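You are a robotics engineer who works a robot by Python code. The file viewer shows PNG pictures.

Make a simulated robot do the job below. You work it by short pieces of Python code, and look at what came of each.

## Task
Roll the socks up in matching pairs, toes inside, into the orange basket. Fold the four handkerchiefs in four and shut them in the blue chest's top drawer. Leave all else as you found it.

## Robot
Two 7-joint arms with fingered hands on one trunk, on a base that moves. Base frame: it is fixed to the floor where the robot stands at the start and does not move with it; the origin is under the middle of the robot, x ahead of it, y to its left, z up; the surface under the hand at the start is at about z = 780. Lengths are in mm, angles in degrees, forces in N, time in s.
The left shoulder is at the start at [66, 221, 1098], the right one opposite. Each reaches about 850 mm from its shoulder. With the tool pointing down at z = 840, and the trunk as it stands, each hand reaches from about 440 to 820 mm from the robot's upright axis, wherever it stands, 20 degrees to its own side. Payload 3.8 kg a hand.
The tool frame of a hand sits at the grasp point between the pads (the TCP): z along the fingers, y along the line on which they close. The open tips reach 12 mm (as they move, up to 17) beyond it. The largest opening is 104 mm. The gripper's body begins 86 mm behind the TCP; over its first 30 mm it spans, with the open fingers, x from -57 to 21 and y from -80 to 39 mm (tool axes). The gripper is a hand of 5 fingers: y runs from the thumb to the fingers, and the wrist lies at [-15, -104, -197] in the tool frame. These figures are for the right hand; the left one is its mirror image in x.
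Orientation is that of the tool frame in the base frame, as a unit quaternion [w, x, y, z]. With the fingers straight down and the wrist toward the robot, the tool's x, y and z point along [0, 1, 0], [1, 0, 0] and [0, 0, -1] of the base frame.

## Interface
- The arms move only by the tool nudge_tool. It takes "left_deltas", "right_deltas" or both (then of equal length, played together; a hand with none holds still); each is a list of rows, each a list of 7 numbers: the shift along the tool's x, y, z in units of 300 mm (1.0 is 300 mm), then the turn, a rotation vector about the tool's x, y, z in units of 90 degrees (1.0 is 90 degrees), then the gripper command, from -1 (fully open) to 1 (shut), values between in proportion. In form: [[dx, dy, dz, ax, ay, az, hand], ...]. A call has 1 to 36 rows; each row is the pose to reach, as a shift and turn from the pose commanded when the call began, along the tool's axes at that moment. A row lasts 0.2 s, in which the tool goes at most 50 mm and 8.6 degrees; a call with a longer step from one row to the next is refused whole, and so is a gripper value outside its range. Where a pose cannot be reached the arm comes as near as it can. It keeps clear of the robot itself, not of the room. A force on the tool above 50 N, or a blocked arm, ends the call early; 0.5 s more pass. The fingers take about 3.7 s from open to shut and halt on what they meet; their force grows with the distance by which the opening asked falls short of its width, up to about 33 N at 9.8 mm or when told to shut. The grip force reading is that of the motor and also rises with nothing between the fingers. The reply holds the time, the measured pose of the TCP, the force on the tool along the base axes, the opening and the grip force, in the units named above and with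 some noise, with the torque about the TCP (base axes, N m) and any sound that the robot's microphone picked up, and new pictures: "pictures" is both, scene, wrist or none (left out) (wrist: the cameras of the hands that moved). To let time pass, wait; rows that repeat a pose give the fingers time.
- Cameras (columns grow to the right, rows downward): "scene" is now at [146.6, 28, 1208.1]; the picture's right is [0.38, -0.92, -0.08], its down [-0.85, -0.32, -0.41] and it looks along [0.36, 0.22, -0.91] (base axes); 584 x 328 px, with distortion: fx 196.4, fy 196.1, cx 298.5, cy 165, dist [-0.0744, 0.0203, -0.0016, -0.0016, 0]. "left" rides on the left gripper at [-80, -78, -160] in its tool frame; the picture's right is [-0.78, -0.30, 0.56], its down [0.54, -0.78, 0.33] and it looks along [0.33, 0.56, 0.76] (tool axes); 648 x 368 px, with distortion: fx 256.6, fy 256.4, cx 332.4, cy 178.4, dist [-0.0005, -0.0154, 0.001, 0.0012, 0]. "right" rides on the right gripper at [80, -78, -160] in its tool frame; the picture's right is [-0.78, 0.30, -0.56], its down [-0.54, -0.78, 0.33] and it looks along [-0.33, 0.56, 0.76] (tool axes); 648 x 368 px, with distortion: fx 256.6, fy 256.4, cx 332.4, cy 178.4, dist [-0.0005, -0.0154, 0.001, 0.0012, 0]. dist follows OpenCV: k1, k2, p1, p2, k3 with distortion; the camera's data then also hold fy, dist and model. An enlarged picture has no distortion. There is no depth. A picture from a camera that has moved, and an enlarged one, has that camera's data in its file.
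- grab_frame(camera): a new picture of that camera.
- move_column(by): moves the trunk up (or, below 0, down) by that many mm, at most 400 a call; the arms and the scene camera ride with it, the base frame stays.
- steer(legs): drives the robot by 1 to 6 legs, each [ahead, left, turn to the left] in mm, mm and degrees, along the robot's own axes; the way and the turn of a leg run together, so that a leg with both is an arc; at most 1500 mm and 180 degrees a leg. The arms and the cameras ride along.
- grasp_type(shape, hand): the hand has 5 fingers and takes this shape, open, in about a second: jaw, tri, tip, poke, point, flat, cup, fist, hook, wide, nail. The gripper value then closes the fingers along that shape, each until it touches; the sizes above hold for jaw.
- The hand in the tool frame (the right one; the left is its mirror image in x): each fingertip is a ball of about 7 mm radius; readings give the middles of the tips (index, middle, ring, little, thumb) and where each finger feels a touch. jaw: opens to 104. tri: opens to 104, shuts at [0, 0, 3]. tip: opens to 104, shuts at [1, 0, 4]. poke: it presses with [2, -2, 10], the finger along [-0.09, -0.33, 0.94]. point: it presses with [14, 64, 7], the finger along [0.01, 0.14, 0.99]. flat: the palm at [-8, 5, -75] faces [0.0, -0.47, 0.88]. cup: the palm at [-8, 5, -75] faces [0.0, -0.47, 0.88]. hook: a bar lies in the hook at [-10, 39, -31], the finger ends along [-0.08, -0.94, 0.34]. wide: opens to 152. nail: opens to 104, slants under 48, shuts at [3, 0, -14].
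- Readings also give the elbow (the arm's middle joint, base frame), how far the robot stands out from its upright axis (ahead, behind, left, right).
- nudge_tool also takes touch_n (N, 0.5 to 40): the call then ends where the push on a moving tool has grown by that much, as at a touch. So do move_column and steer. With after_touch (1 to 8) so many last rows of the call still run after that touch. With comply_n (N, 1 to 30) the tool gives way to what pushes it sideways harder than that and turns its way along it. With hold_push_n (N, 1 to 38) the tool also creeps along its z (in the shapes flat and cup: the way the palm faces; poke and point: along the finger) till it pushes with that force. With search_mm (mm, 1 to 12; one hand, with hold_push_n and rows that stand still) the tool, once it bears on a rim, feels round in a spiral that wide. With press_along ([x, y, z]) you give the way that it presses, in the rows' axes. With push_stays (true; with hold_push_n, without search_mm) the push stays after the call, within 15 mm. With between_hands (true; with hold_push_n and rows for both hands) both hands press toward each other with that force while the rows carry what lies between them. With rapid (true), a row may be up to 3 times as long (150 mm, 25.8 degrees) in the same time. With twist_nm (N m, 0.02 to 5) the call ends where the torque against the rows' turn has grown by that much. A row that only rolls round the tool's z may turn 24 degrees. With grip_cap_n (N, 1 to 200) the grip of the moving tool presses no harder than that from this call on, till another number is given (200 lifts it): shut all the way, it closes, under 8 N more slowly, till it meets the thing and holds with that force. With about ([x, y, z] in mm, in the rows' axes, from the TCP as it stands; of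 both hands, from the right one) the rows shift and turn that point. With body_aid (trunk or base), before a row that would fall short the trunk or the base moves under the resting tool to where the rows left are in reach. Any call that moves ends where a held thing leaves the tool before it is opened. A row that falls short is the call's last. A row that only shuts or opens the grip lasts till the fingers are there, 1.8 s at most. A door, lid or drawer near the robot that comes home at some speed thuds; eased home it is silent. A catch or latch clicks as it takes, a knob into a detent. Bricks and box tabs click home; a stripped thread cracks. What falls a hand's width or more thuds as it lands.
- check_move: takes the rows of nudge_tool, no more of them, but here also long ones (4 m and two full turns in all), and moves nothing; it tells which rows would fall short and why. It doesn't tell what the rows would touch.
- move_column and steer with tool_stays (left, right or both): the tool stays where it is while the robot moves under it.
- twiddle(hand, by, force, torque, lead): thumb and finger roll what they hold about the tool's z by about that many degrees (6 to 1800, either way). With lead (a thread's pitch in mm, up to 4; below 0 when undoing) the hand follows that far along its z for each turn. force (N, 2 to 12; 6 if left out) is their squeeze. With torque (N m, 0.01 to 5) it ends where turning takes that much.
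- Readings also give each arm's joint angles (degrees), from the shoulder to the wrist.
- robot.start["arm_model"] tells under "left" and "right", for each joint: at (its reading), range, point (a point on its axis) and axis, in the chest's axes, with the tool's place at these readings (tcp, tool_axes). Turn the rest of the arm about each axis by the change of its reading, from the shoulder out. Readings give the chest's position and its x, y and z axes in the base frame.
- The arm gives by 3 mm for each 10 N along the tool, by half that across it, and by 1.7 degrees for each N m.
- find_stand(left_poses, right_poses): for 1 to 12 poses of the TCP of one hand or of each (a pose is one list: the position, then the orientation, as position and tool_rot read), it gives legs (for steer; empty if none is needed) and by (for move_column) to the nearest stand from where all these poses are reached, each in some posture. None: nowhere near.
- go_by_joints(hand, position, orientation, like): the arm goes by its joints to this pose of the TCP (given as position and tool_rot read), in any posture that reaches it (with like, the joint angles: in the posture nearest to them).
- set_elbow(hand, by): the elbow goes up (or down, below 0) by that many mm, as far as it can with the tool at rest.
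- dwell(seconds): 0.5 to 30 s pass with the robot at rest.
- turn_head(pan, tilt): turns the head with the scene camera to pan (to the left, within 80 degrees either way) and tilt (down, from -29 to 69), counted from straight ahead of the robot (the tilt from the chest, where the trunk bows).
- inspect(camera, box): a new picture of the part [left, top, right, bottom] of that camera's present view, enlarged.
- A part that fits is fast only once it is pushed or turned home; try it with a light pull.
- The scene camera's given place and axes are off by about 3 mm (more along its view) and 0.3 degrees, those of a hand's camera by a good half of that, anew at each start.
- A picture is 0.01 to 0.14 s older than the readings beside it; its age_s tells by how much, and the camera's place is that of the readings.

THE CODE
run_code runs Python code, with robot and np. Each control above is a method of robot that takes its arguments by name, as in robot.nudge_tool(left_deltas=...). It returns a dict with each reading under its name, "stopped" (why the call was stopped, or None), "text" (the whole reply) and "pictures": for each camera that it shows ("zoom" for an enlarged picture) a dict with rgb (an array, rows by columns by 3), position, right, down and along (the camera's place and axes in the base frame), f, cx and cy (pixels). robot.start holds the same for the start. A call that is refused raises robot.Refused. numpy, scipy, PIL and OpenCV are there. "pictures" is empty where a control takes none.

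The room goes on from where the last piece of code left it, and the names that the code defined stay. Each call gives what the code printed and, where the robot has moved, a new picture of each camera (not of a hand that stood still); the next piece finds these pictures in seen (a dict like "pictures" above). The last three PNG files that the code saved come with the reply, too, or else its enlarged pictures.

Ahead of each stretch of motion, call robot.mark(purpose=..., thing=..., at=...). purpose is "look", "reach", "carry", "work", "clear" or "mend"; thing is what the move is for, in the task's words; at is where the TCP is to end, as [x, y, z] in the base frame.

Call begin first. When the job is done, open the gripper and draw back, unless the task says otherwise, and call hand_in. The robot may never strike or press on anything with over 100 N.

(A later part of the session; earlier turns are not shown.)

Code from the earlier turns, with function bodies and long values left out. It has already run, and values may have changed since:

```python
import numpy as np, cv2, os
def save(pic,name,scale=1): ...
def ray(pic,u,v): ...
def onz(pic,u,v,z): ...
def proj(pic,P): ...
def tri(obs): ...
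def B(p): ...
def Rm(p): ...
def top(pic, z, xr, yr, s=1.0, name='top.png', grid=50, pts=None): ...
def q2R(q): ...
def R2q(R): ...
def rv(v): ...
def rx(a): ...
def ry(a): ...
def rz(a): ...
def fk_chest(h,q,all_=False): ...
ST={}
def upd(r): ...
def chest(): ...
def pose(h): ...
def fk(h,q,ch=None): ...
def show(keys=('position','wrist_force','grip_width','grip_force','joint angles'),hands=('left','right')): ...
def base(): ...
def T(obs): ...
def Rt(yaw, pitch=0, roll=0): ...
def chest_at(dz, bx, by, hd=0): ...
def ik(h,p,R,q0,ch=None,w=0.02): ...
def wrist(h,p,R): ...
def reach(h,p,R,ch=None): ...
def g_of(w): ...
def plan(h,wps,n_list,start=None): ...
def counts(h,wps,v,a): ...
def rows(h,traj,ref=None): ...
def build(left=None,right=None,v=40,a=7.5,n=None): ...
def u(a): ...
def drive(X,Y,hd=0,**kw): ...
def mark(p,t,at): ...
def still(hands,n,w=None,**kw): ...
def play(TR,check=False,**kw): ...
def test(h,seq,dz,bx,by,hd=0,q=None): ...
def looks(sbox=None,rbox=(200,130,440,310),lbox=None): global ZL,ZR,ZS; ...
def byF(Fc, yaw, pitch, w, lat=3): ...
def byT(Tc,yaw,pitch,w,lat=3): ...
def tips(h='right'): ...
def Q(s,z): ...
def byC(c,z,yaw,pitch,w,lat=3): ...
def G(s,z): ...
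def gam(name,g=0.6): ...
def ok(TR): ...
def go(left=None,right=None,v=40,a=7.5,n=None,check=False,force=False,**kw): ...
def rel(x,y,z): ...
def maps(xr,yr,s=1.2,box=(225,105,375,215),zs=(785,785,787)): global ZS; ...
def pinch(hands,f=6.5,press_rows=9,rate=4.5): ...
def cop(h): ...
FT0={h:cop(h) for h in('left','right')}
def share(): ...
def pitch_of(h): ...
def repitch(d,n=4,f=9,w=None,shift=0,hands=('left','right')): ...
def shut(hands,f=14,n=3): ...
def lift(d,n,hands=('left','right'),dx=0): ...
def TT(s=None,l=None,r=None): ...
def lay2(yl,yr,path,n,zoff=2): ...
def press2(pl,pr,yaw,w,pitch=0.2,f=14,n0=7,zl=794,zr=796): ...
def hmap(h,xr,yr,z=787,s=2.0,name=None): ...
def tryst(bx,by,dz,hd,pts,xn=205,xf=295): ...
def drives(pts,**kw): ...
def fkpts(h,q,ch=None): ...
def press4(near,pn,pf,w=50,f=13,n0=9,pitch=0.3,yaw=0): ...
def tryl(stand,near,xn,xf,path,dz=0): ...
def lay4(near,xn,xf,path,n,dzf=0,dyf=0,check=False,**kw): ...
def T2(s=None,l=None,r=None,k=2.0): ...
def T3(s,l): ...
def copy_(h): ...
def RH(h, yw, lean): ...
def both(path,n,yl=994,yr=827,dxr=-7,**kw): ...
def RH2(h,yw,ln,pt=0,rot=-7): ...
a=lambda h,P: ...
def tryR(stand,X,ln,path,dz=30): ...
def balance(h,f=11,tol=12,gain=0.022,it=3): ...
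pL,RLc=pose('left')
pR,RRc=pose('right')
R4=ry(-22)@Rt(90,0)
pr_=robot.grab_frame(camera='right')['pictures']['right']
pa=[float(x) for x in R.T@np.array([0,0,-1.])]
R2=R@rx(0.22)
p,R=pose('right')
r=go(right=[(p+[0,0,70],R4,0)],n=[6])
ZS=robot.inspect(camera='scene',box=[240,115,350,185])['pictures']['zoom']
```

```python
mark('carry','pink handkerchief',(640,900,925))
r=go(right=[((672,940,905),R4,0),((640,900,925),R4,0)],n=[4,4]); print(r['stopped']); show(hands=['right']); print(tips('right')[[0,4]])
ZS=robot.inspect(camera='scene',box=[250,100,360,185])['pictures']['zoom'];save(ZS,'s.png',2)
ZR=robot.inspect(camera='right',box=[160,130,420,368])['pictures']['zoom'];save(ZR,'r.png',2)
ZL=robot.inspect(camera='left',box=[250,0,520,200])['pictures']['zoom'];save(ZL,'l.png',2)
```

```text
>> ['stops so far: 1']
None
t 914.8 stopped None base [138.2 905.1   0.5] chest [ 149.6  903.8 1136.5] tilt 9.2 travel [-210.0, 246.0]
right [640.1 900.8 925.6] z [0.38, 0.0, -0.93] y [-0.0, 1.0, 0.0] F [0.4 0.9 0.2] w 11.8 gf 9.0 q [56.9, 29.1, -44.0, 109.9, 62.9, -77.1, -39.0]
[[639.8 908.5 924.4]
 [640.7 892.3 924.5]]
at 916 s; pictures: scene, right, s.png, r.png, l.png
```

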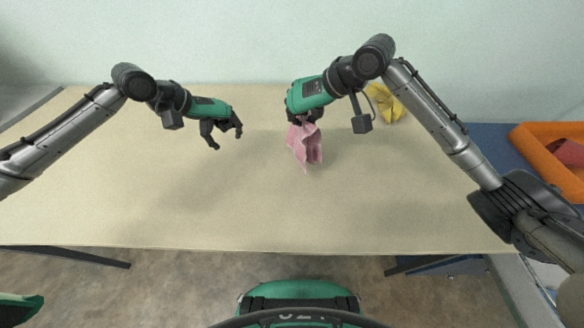

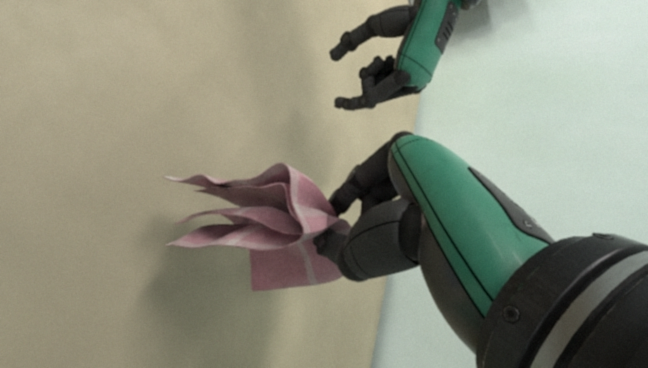

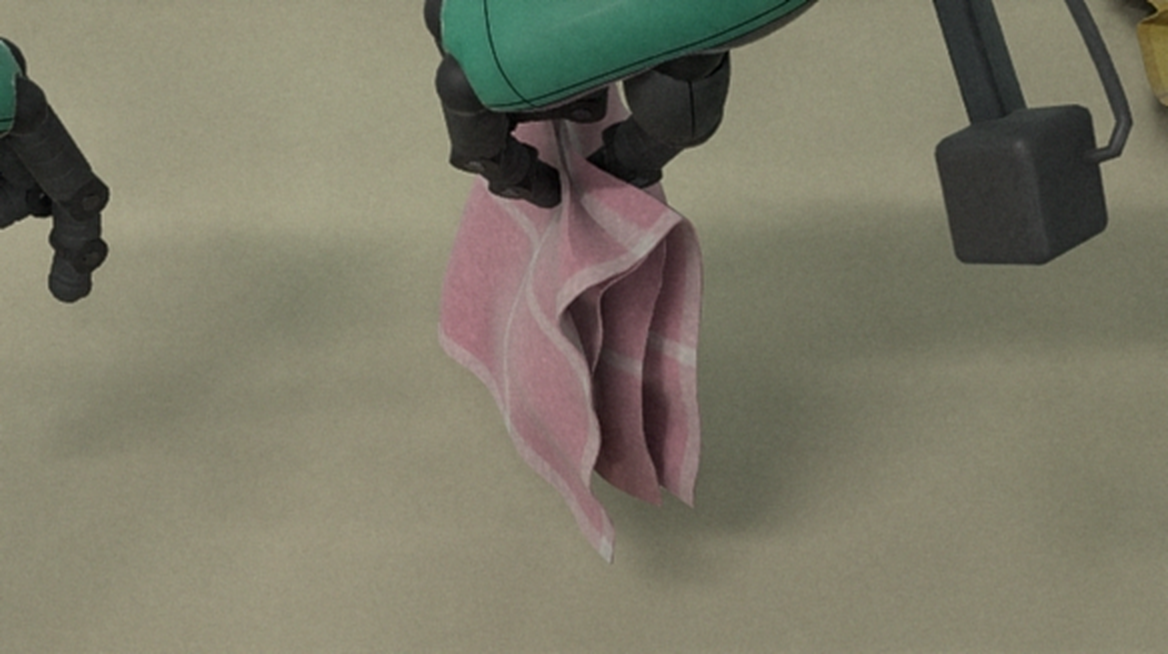

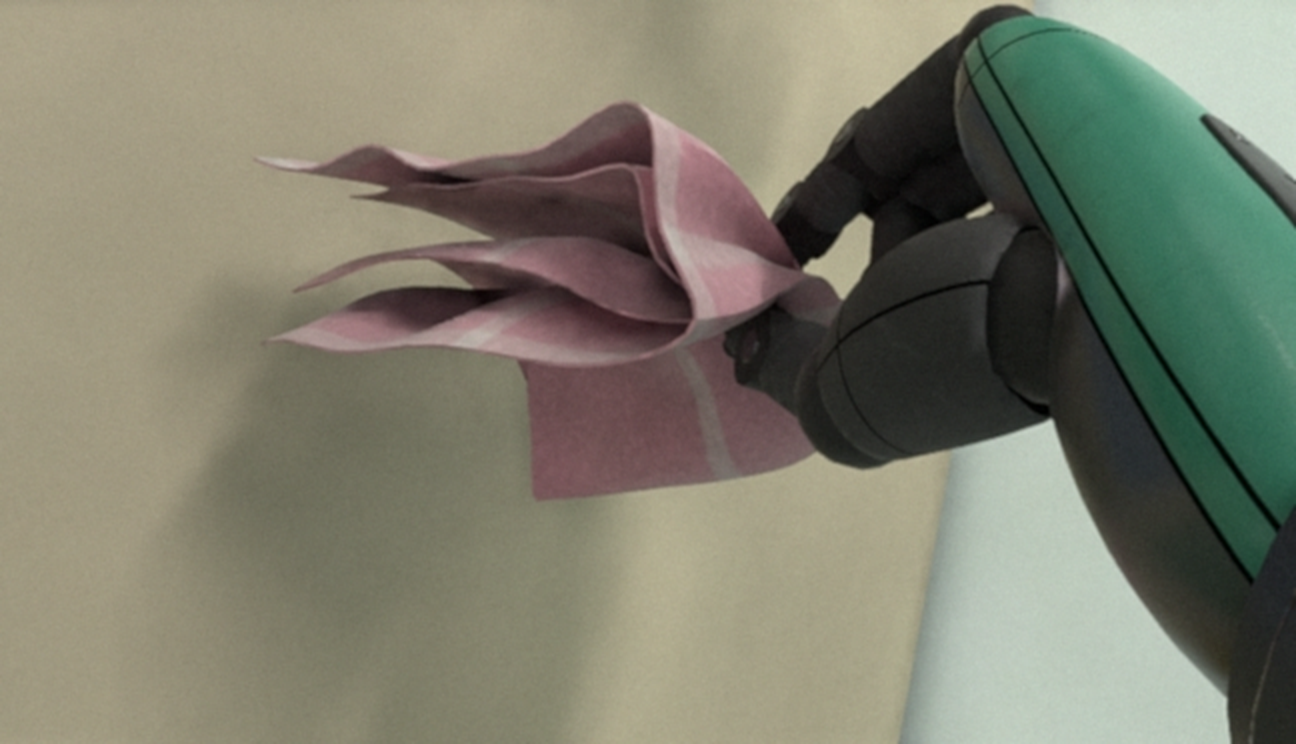

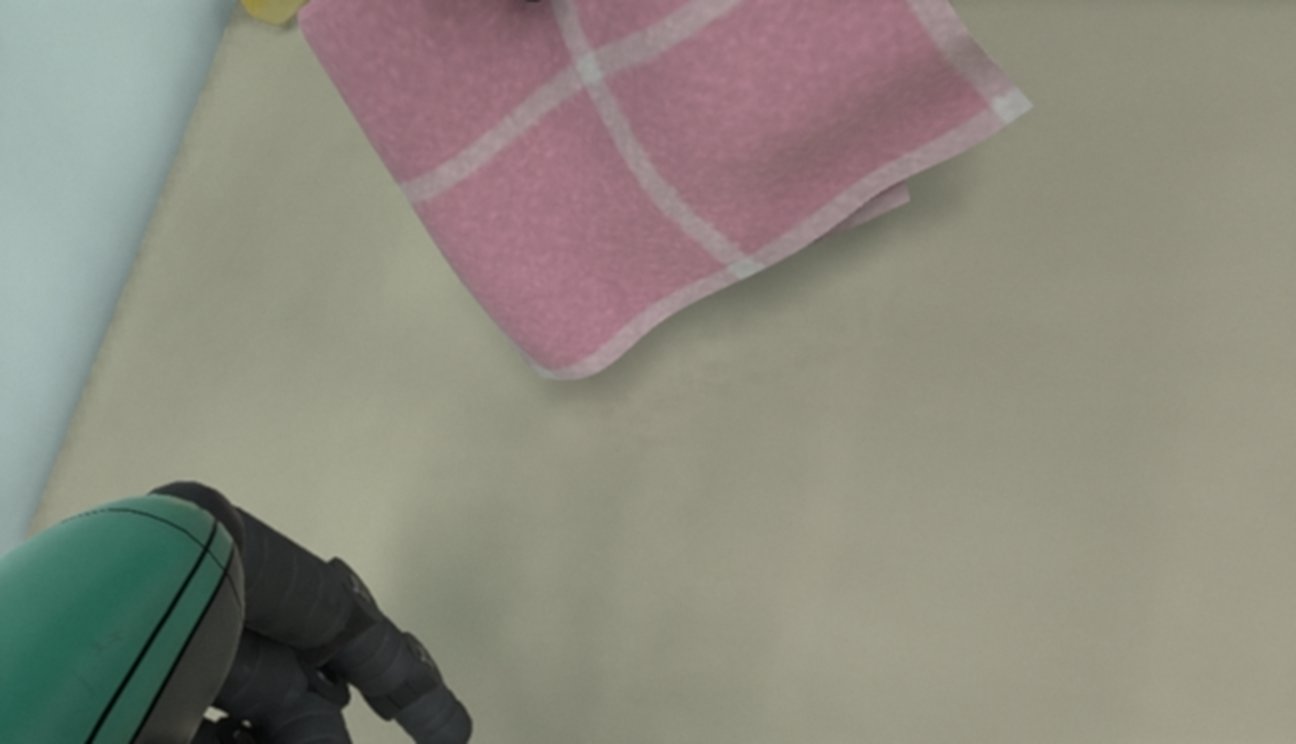

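```python
p=pose('right')[0]
for nm,o in dict(L1=T2((612,562),(1033,105),(255,158)),L2=T2(None,(910,200),(353,197)),R2=T2((660,505),None,(293,291)),R1=T2((693,507),None,(268,341)),foldL=T2((439,335),(540,375),None),crest=T2((678,213),None,(690,330))).items(): print(nm,(np.array(o[0])-p).round(),o[1])
def RP(th,ln=22): return rx(-th)@ry(-ln)@Rt(90,0)
ch=chest_at(30,-190,160,-11); q=[45.1, 30.2, -21.9, 97.9, 76.5, -98.9, -53.1]
for x,y,z,th in [(295,-90,860,0),(298,-98,725,10),(335,-100,712,12),(335,-96,690,16),(335,-70,660,26),(335,-35,630,38),(335,0,612,50),(335,38,622,52)]:
    P=np.array([x,y,z],float);R_=RP(th);A=ik('right',P,R_,q,ch);q=A[0];F=fkpts('right',q,ch)
    t=(98-F[3][0])/(F[5][0]-F[3][0]); zf=F[3][2]+t*(F[5][2]-F[3][2])
    print(x,y,z,th,'reach %d e%.1f'%(reach('right',P,R_,ch),A[1]),q.round().astype(int).tolist(),'el',F[3].round(),'wr',F[5].round(),'zf %d'%zf,'cam',(P+R_@np.array([80,-78,-160])).round(),'pip',(P+R_@np.array([-53,40,-60])).round(),(P+R_@np.array([10,50,-45])).round())
```

```text
L1 [-83. -15. -93.] [5.0, 2.5, 3.3]
L2 [ -56.   -2. -105.] [0.3, 0.3]
R2 [-62. -36. -85.] [1.0, 1.0]
R1 [-58. -47. -91.] [1.6, 1.6]
foldL [  41.   44. -104.] [6.9, 6.9]
crest [-47. -34.  32.] [1.6, 1.6]
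295 -90 860 0 reach 437 e0.0 [38, 34, -19, 102, 74, -86, -78] el [ -66. -246.  925.] wr [ 235. -194. 1049.] zf 992 cam [ 161. -168.  978.] pip [322. -50. 935.] [269. -40. 898.]
298 -98 725 10 reach 471 e0.0 [32, 32, -28, 93, 61, -74, -87] el [ -84. -230.  904.] wr [ 238. -168.  929.] zf 917 cam [ 164. -154.  855.] pip [325. -45. 792.] [272. -42. 754.]
335 -100 712 12 reach 507 e0.0 [38, 27, -30, 82, 58, -73, -90] el [ -50. -213.  909.] wr [ 275. -163.  918.] zf 912 cam [ 201. -152.  844.] pip [362. -45. 778.] [309. -43. 739.]
335 -96 690 16 reach 512 e0.0 [38, 25, -33, 80, 53, -71, -89] el [ -48. -206.  905.] wr [ 275. -144.  900.] zf 902 cam [ 201. -138.  825.] pip [362. -37. 752.] [309. -37. 713.]
335 -70 660 26 reach 518 e0.0 [39, 21, -41, 78, 40, -69, -82] el [ -38. -182.  898.] wr [275. -81. 875.] zf 888 cam [201. -88. 801.] pip [362.  -1. 710.] [309.  -8. 672.]
335 -35 630 38 reach 539 e0.0 [41, 13, -50, 71, 24, -70, -74] el [ -18. -142.  894.] wr [275.  -1. 843.] zf 874 cam [201. -24. 771.] pip [362.  43. 665.] [309.  28. 629.]
335 0 612 50 reach 570 e0.0 [45, 2, -58, 58, 11, -71, -66] el [  5. -89. 901.] wr [275.  77. 813.] zf 870 cam [201.  41. 748.] pip [362.  84. 630.] [309.  61. 598.]
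335 38 622 52 reach 579 e0.0 [46, -4, -60, 54, 9, -74, -63] el [ 15. -59. 908.] wr [275. 122. 820.] zf 879 cam [201.  83. 756.] pip [362. 122. 637.] [309.  99. 606.]
at 916 s; pictures: none, as the robot has not moved
```

```python
for z in (-90,-100,-110): print(z,(Rm(onz(ZR,535/2,497/2,p[2]+z))-p).round())
ZL=robot.inspect(camera='left',box=[230,0,520,130])['pictures']['zoom']
sc=robot.grab_frame(camera='scene')['pictures']['scene']
print(ST['right_grip_force'],ST['right_grip_width'])
```

```text
-90 [ 35. -49. -90.]
-100 [  43.  -48. -100.]
-110 [  51.  -47. -110.]
9.0 11.8
at 916 s; pictures: 1248_zoom.png
```

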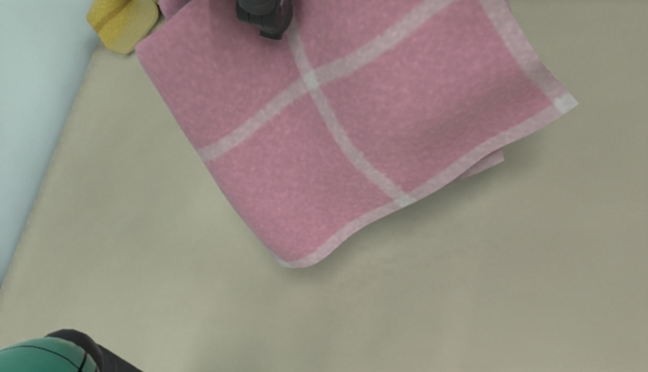

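```python
mark('carry','pink handkerchief',(335,38,614))
r=drives([(-205,610,0),(-190,160,-11)]); print(r['stopped']); show()
ZS=robot.inspect(camera='scene',box=[220,100,420,250])['pictures']['zoom'];save(ZS,'s.png',2)
top(ZS,590,(100,470),(-320,320),1.8,'a.png',50); gam('a.png',0.7)
```

```text
None
t 922.0 stopped None base [-201.   143.2  -11.9] chest [-188.1  140.8 1136.4] tilt 9.2 travel [-210.0, 247.0]
left [317.9 225.3 881.9] z [-0.0, 0.02, -1.0] y [0.46, -0.89, -0.01] F [-0.2 -0.5  0.7] w 44.1 gf 0.0 q [47.8, 59.0, -38.1, 113.4, 75.7, -67.6, -10.6]
right [290.5  32.7 924.9] z [0.37, -0.08, -0.93] y [0.21, 0.98, -0.0] F [0.4 0.7 0.3] w 11.8 gf 9.2 q [56.9, 29.0, -44.0, 109.8, 62.9, -77.2, -39.0]
at 922 s; pictures: scene, right, left, s.png, a.png
```

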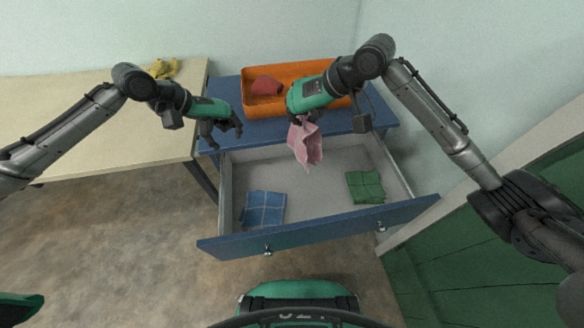

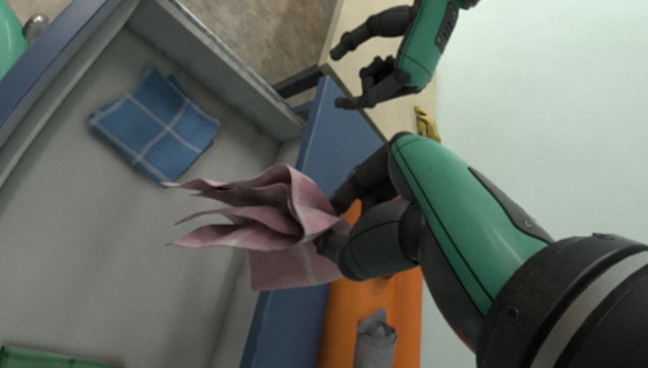

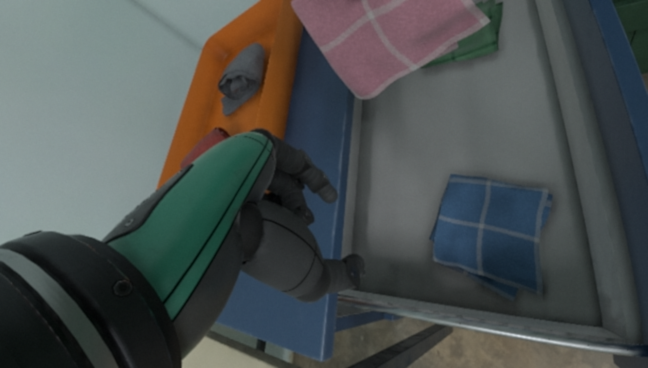

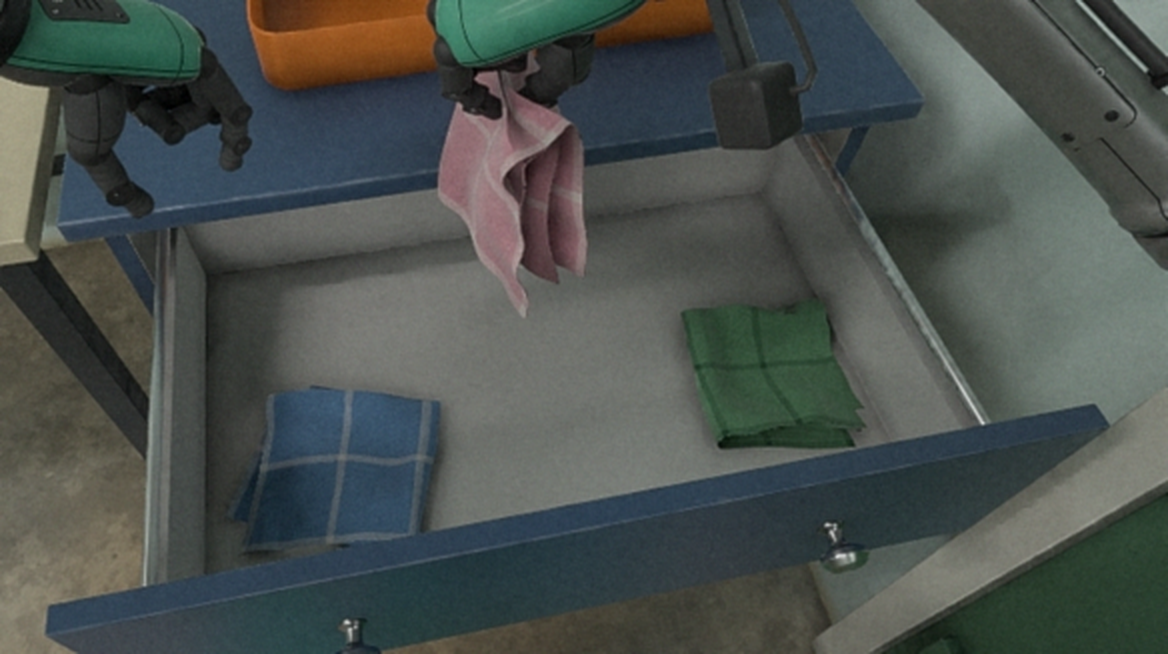

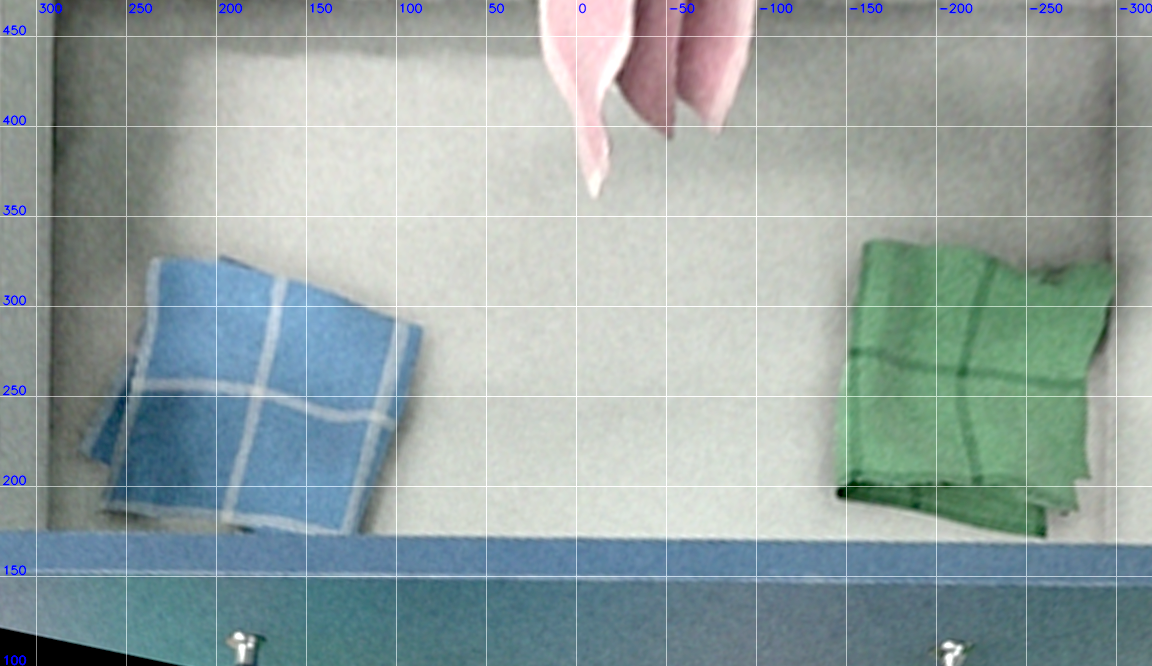

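```python
r=go(right=[((290,-50,860),RP(8),0),((296,-80,745),RP(24),0),((332,-85,712),RP(28),0)],n=[5,6,4]); print(r['stopped']); show(hands=['right'])
ZS=robot.inspect(camera='scene',box=[270,110,400,215])['pictures']['zoom'];save(ZS,'s.png',2);gam('s.png',0.7)
ZR=robot.inspect(camera='right',box=[160,130,420,368])['pictures']['zoom'];save(ZR,'r.png',2);gam('r.png',0.7)
ZL=robot.inspect(camera='left',box=[330,0,520,160])['pictures']['zoom'];save(ZL,'l.png',2);gam('l.png',0.7)
```

```text
>> ['stops so far: 1']
None
t 927.2 stopped None base [-201.   143.5  -11.9] chest [-187.7  141.9 1136.3] tilt 9.2 travel [-210.0, 247.0]
right [331.8 -83.8 712.2] z [0.37, -0.43, -0.82] y [0.0, 0.88, -0.47] F [0.5 1.  0.4] w 9.6 gf 8.9 q [53.2, 27.6, -57.5, 81.8, 50.3, -69.4, -71.3]
at 928 s; pictures: scene, right, s.png, r.png, l.png
```

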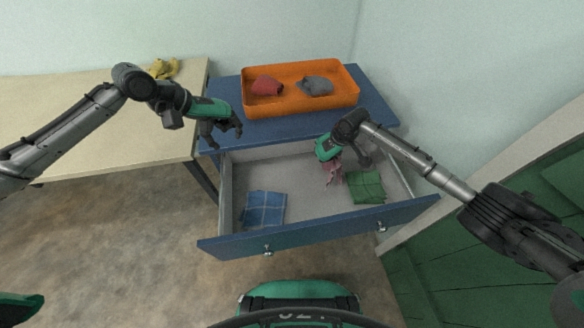

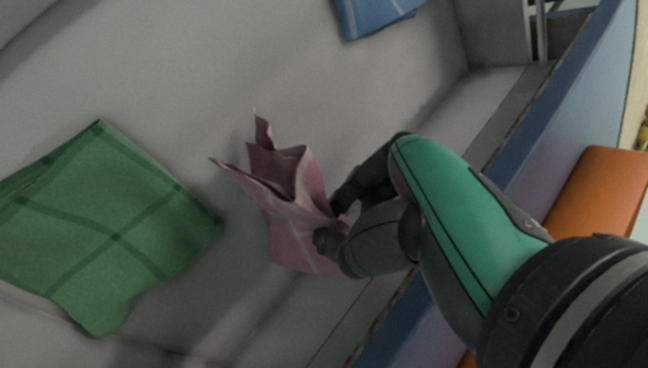

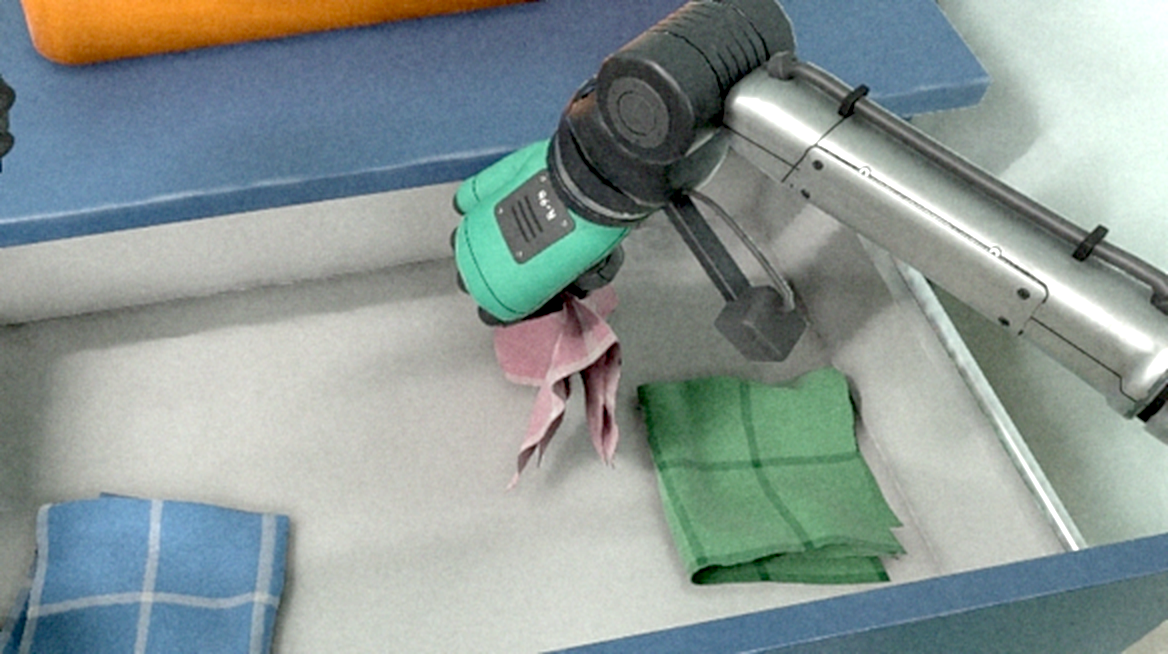

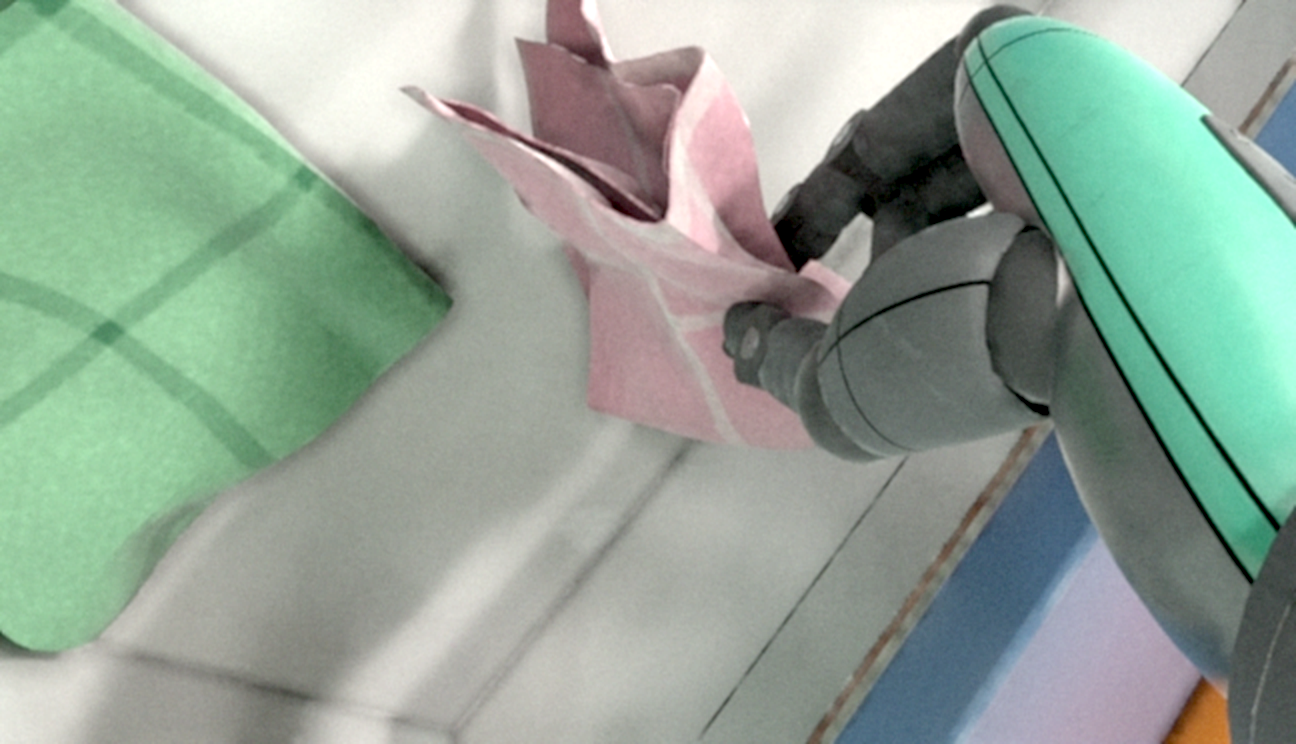

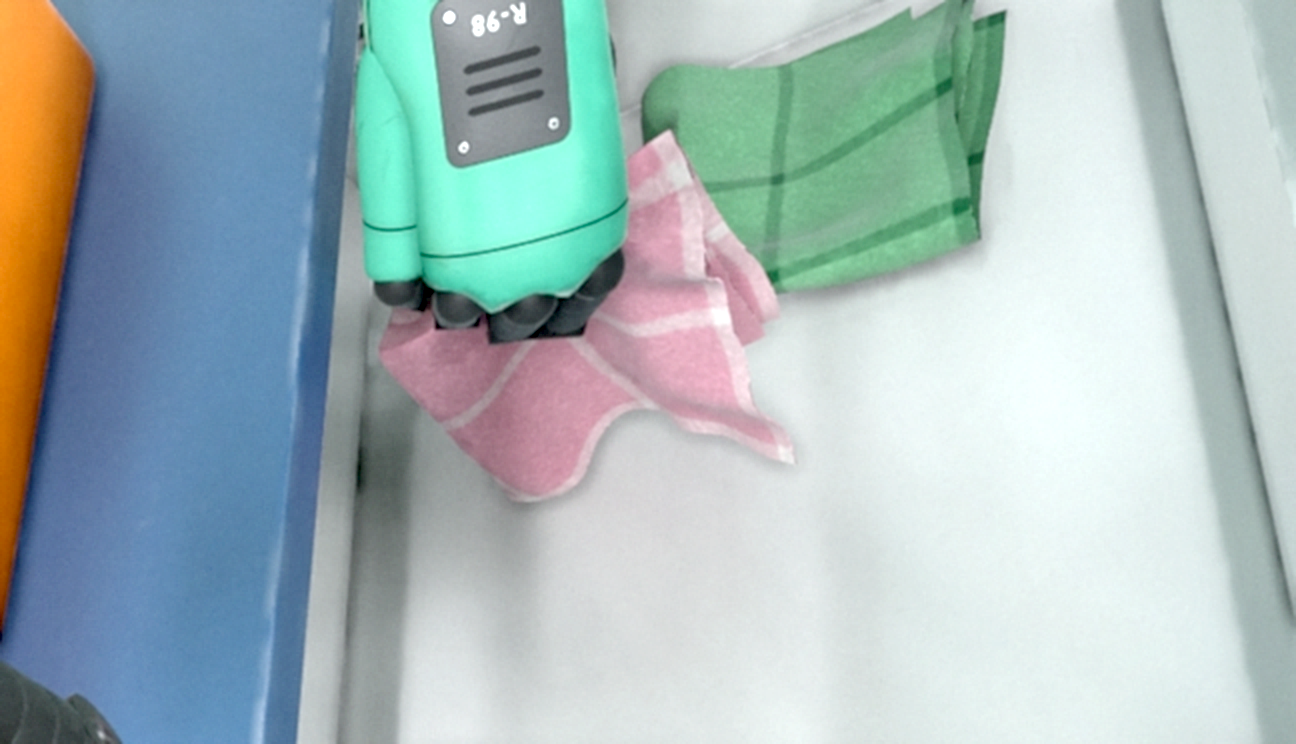

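```python
p=pose('right')[0]
for nm,o in dict(L1=T2((508,488),(793,463),None),L2=T2((539,467),None,(516,39)),R1=T2((613,467),(778,315),(402,89)),foldL=T2((505,377),(530,501),None)).items(): print(nm,o[0],(np.array(o[0])-p).round(),o[1])
print((Rm(onz(ZR,590/2,407/2,p[2]-100))-p).round())
```

```text
L1 [265.0, -48.0, 615.0] [-67.  36. -97.] [0.6, 0.6]
L2 [279.0, -72.0, 611.0] [ -53.   12. -101.] [1.0, 1.0]
R1 [261.0, -107.0, 630.0] [-71. -23. -82.] [3.9, 2.2, 2.9]
foldL [376.0, -84.0, 578.0] [  44.   -0. -134.] [8.0, 8.0]
[  64.  -66. -100.]
at 928 s; pictures: none, as the robot has not moved
```

```python
def RP2(th,yw=-22,ln=22): return rx(-th)@rz(yw)@ry(-ln)@Rt(90,0)
r=go(right=[((320,-85,716),RP2(6),0)],n=[6]); print(r['stopped']); show(hands=['right'])
ZS=robot.inspect(camera='scene',box=[290,130,380,205])['pictures']['zoom'];save(ZS,'s.png',2);gam('s.png',0.7)
ZR=robot.inspect(camera='right',box=[140,110,400,348])['pictures']['zoom'];save(ZR,'r.png',2);gam('r.png',0.7)
ZL=robot.inspect(camera='left',box=[330,0,520,160])['pictures']['zoom'];save(ZL,'l.png',2);gam('l.png',0.7)
```

```text
>> ['stops so far: 1']
None
t 929.7 stopped None base [-201.1  143.4  -11.9] chest [-188.   141.7 1136.3] tilt 9.2 travel [-210.0, 247.0]
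right [320.1 -85.6 716.2] z [0.35, -0.24, -0.91] y [0.37, 0.92, -0.1] F [0.4 0.9 0.3] w 9.6 gf 9.4 q [40.2, 34.9, -45.8, 91.1, 54.0, -53.7, -55.0]
at 931 s; pictures: scene, right, s.png, r.png, l.png
```

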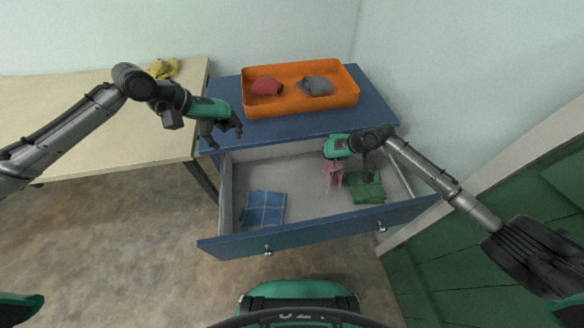

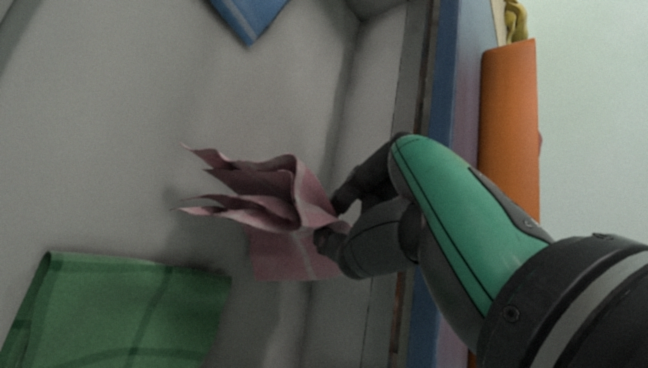

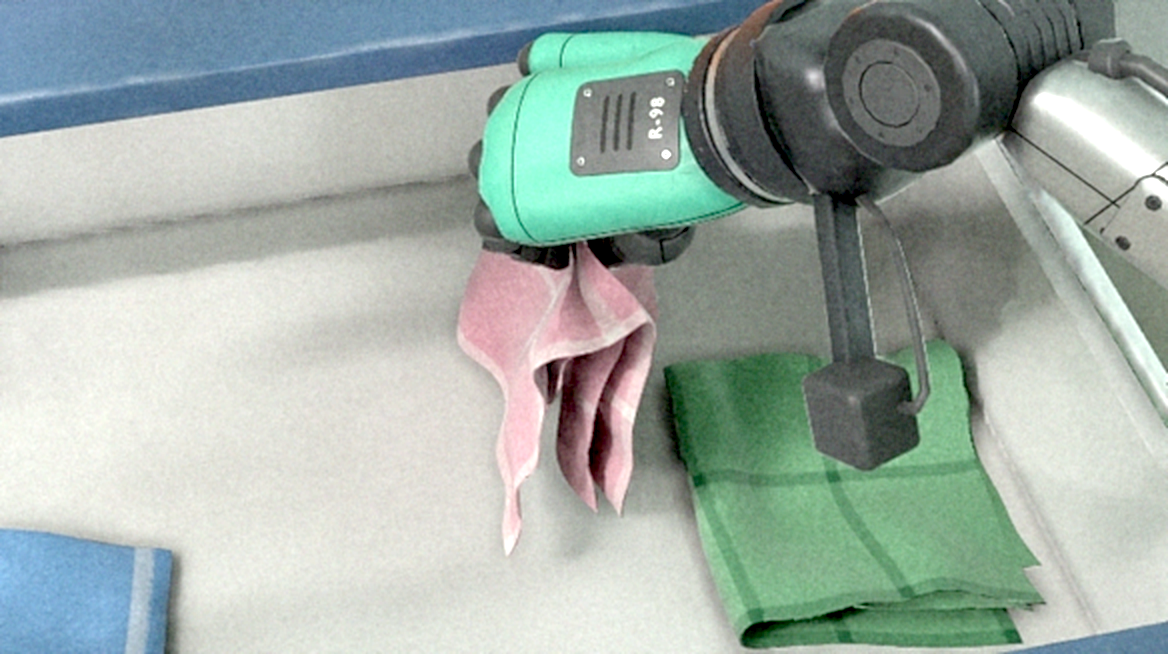

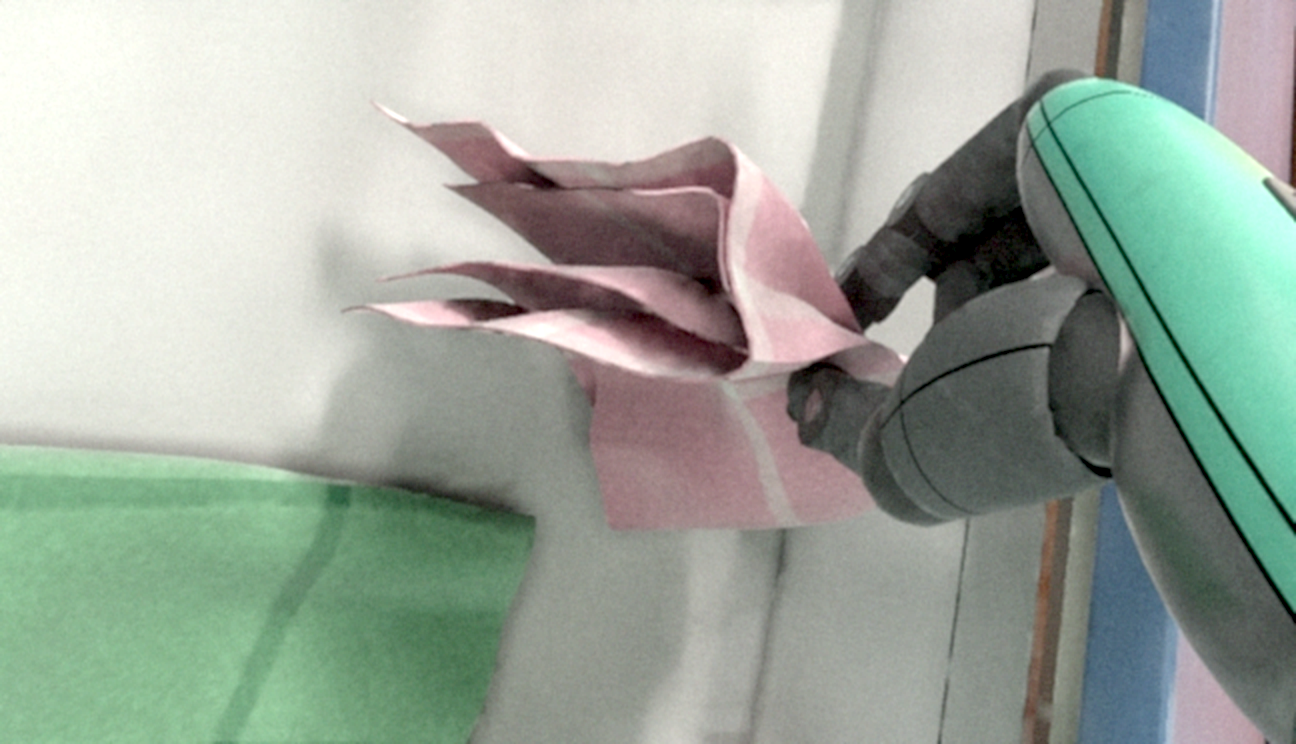

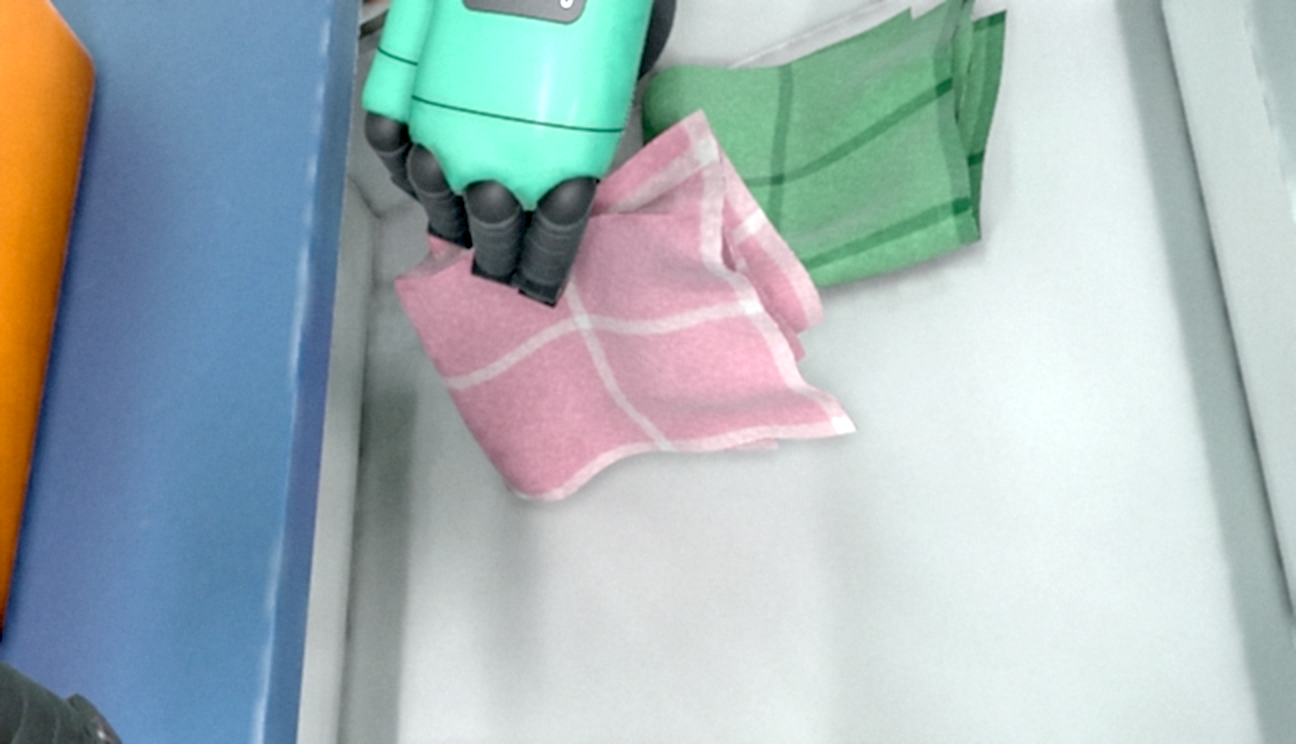

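```python
p=pose('right')[0]
for nm,o in dict(L1=T2((507,556),(857,430),(373,100)),L2=T2(None,(777,446),(444,187)),R2=T2((596,513),(804,358),(380,280)),R1=T2((622,518),(822,320),(343,310)),foldL=T2((459,338),(512,490),None),mid=T2((501,380),(668,448),None)).items(): print(nm,o[0],(np.array(o[0])-p).round(),o[1])
print((Rm(onz(ZR,609/2,528/2,p[2]-100))-p).round())
print(fkpts('right',ST['right_joint angles'],chest())[3])
```

```text
L1 [239.0, -46.0, 628.0] [-81.  40. -88.] [3.9, 2.4, 2.5]
L2 [268.0, -56.0, 615.0] [ -52.   30. -101.] [1.2, 1.2]
R2 [254.0, -89.0, 624.0] [-66.  -3. -92.] [5.5, 2.7, 3.8]
R1 [246.0, -97.0, 630.0] [-74. -11. -86.] [4.6, 2.7, 3.3]
foldL [372.0, -71.0, 605.0] [  52.   15. -111.] [10.3, 10.3]
mid [313.0, -66.0, 630.0] [ -7.  20. -86.] [7.0, 7.0]
[  30.  -62. -100.]
[ -81.6 -259.7  925.2]
at 931 s; pictures: none, as the robot has not moved
```

```python
mark('work','pink handkerchief',(325,40,614))
r=go(right=[((322,-106,706),RP2(4,-14),0),((322,-80,692),RP2(6,-14),0),((322,-42,679),RP2(12,-14),0)],n=[3,3,4]); print(r['stopped']); show(hands=['right'])
ZS=robot.inspect(camera='scene',box=[285,135,375,210])['pictures']['zoom'];save(ZS,'s.png',2);gam('s.png',0.7)
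ZR=robot.inspect(camera='right',box=[140,130,400,368])['pictures']['zoom'];save(ZR,'r.png',2);gam('r.png',0.7)
ZL=robot.inspect(camera='left',box=[330,20,520,180])['pictures']['zoom'];save(ZL,'l.png',2);gam('l.png',0.7)
```

```text
>> ['stops so far: 1']
None
t 932.9 stopped None base [-201.   143.5  -11.9] chest [-187.8  142.1 1136.3] tilt 9.2 travel [-210.0, 247.0]
right [322.1 -41.4 678.6] z [0.36, -0.29, -0.89] y [0.24, 0.95, -0.21] F [0.4 0.6 0.3] w 9.6 gf 8.4 q [42.8, 27.5, -52.4, 84.5, 48.4, -54.5, -59.2]
at 933 s; pictures: scene, right, s.png, r.png, l.png
```

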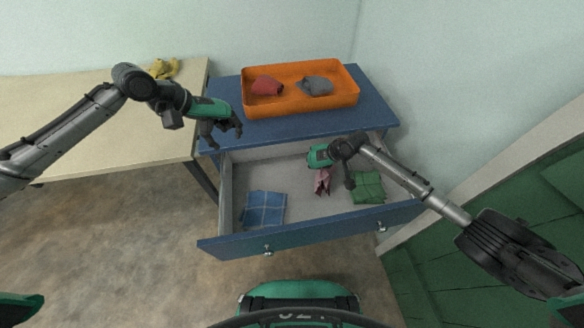

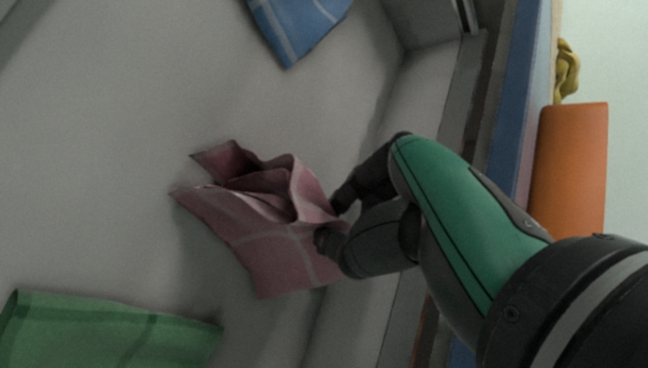

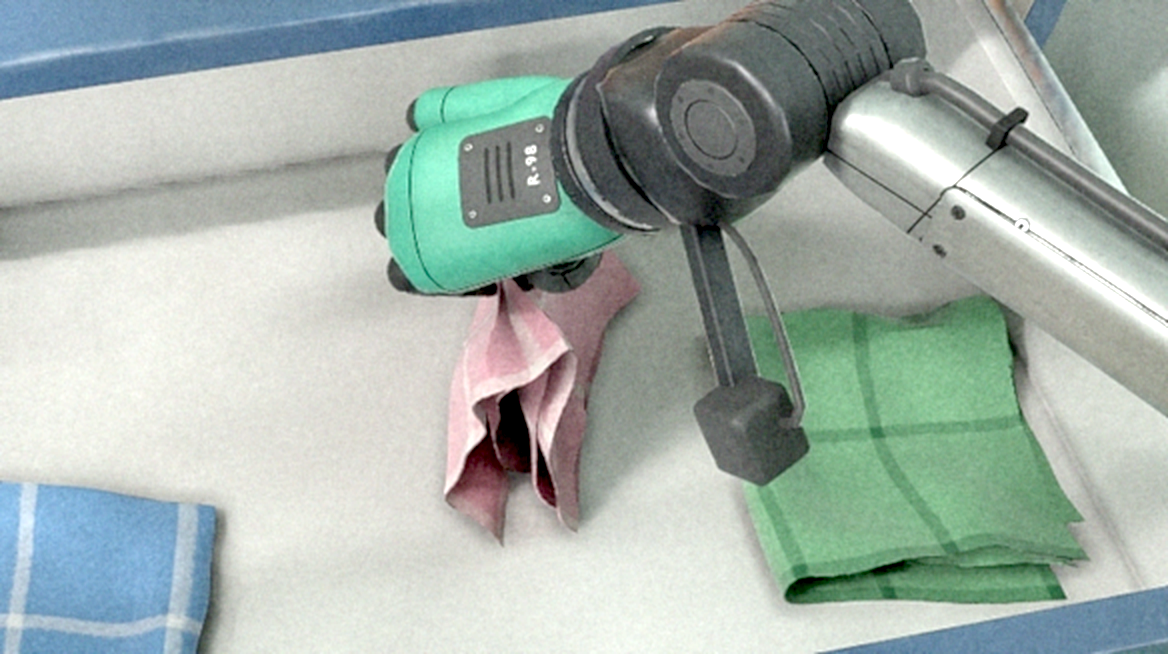

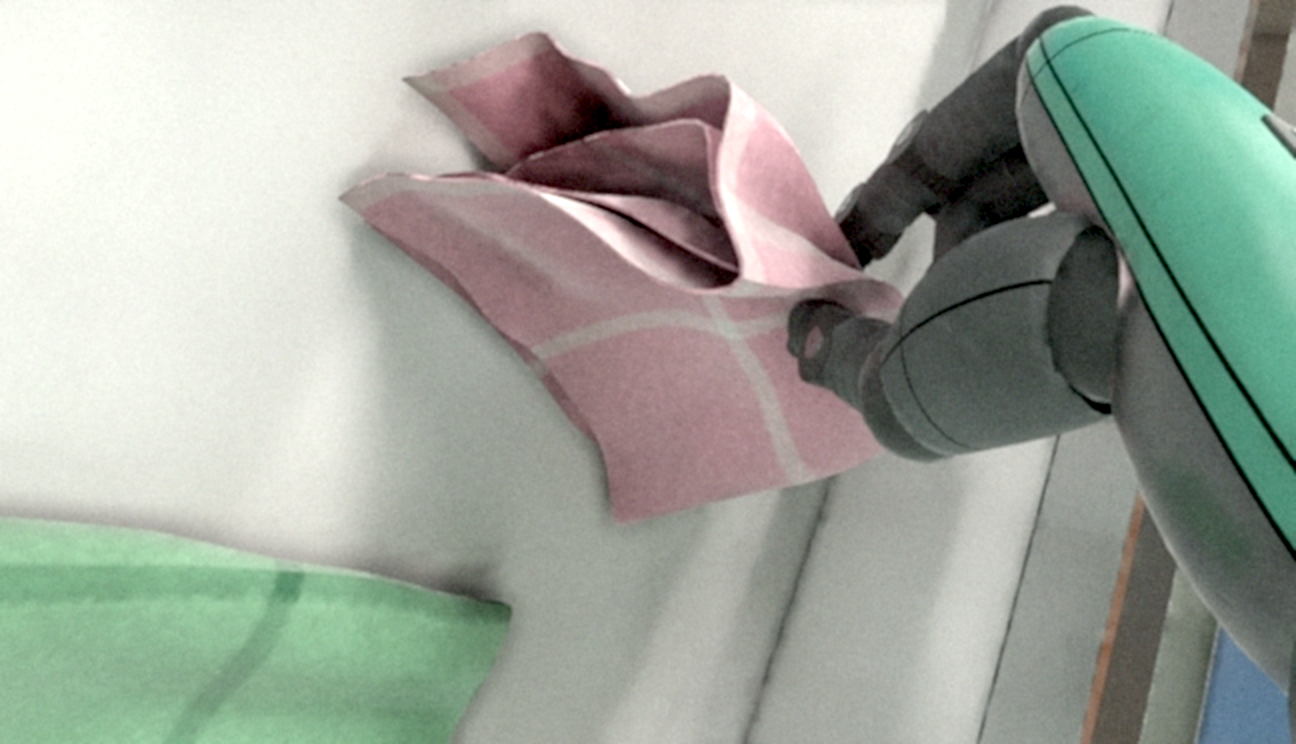

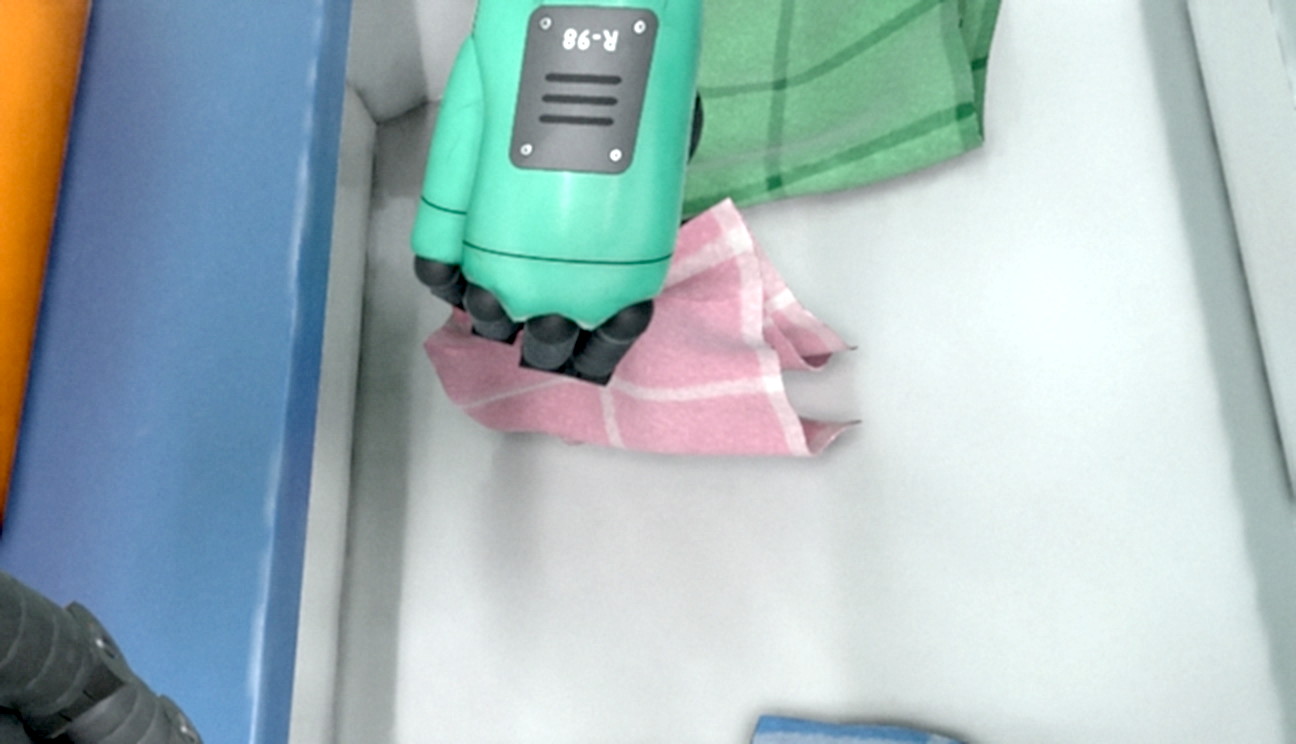

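```python
show()
print(pose('right'), base())
s=robot.grab_frame(camera='scene')['pictures']['scene']
l=robot.grab_frame(camera='left')['pictures']['left']
r=robot.grab_frame(camera='right')['pictures']['right']
save(s,'s.png',2); save(l,'l.png',2); save(r,'r.png',2)
```

```text
t 932.9 stopped None base [-201.   143.5  -11.9] chest [-187.8  142.1 1136.3] tilt 9.2 travel [-210.0, 247.0]
left [318.1 226.5 881.9] z [-0.0, 0.02, -1.0] y [0.46, -0.89, -0.01] F [-0.2 -0.7  0.7] w 44.1 gf 0.0 q [47.8, 59.0, -38.1, 113.4, 75.7, -67.6, -10.6]
right [322.1 -41.4 678.6] z [0.36, -0.29, -0.89] y [0.24, 0.95, -0.21] F [0.4 0.6 0.3] w 9.6 gf 8.4 q [42.8, 27.5, -52.4, 84.5, 48.4, -54.5, -59.2]
(array([322.1, -41.4, 678.6]), array([[-0.9,  0.2,  0.4],
       [ 0.1,  0.9, -0.3],
       [-0.4, -0.2, -0.9]])) [-201.   143.5  -11.9]
at 933 s; pictures: s.png, l.png, r.png
```

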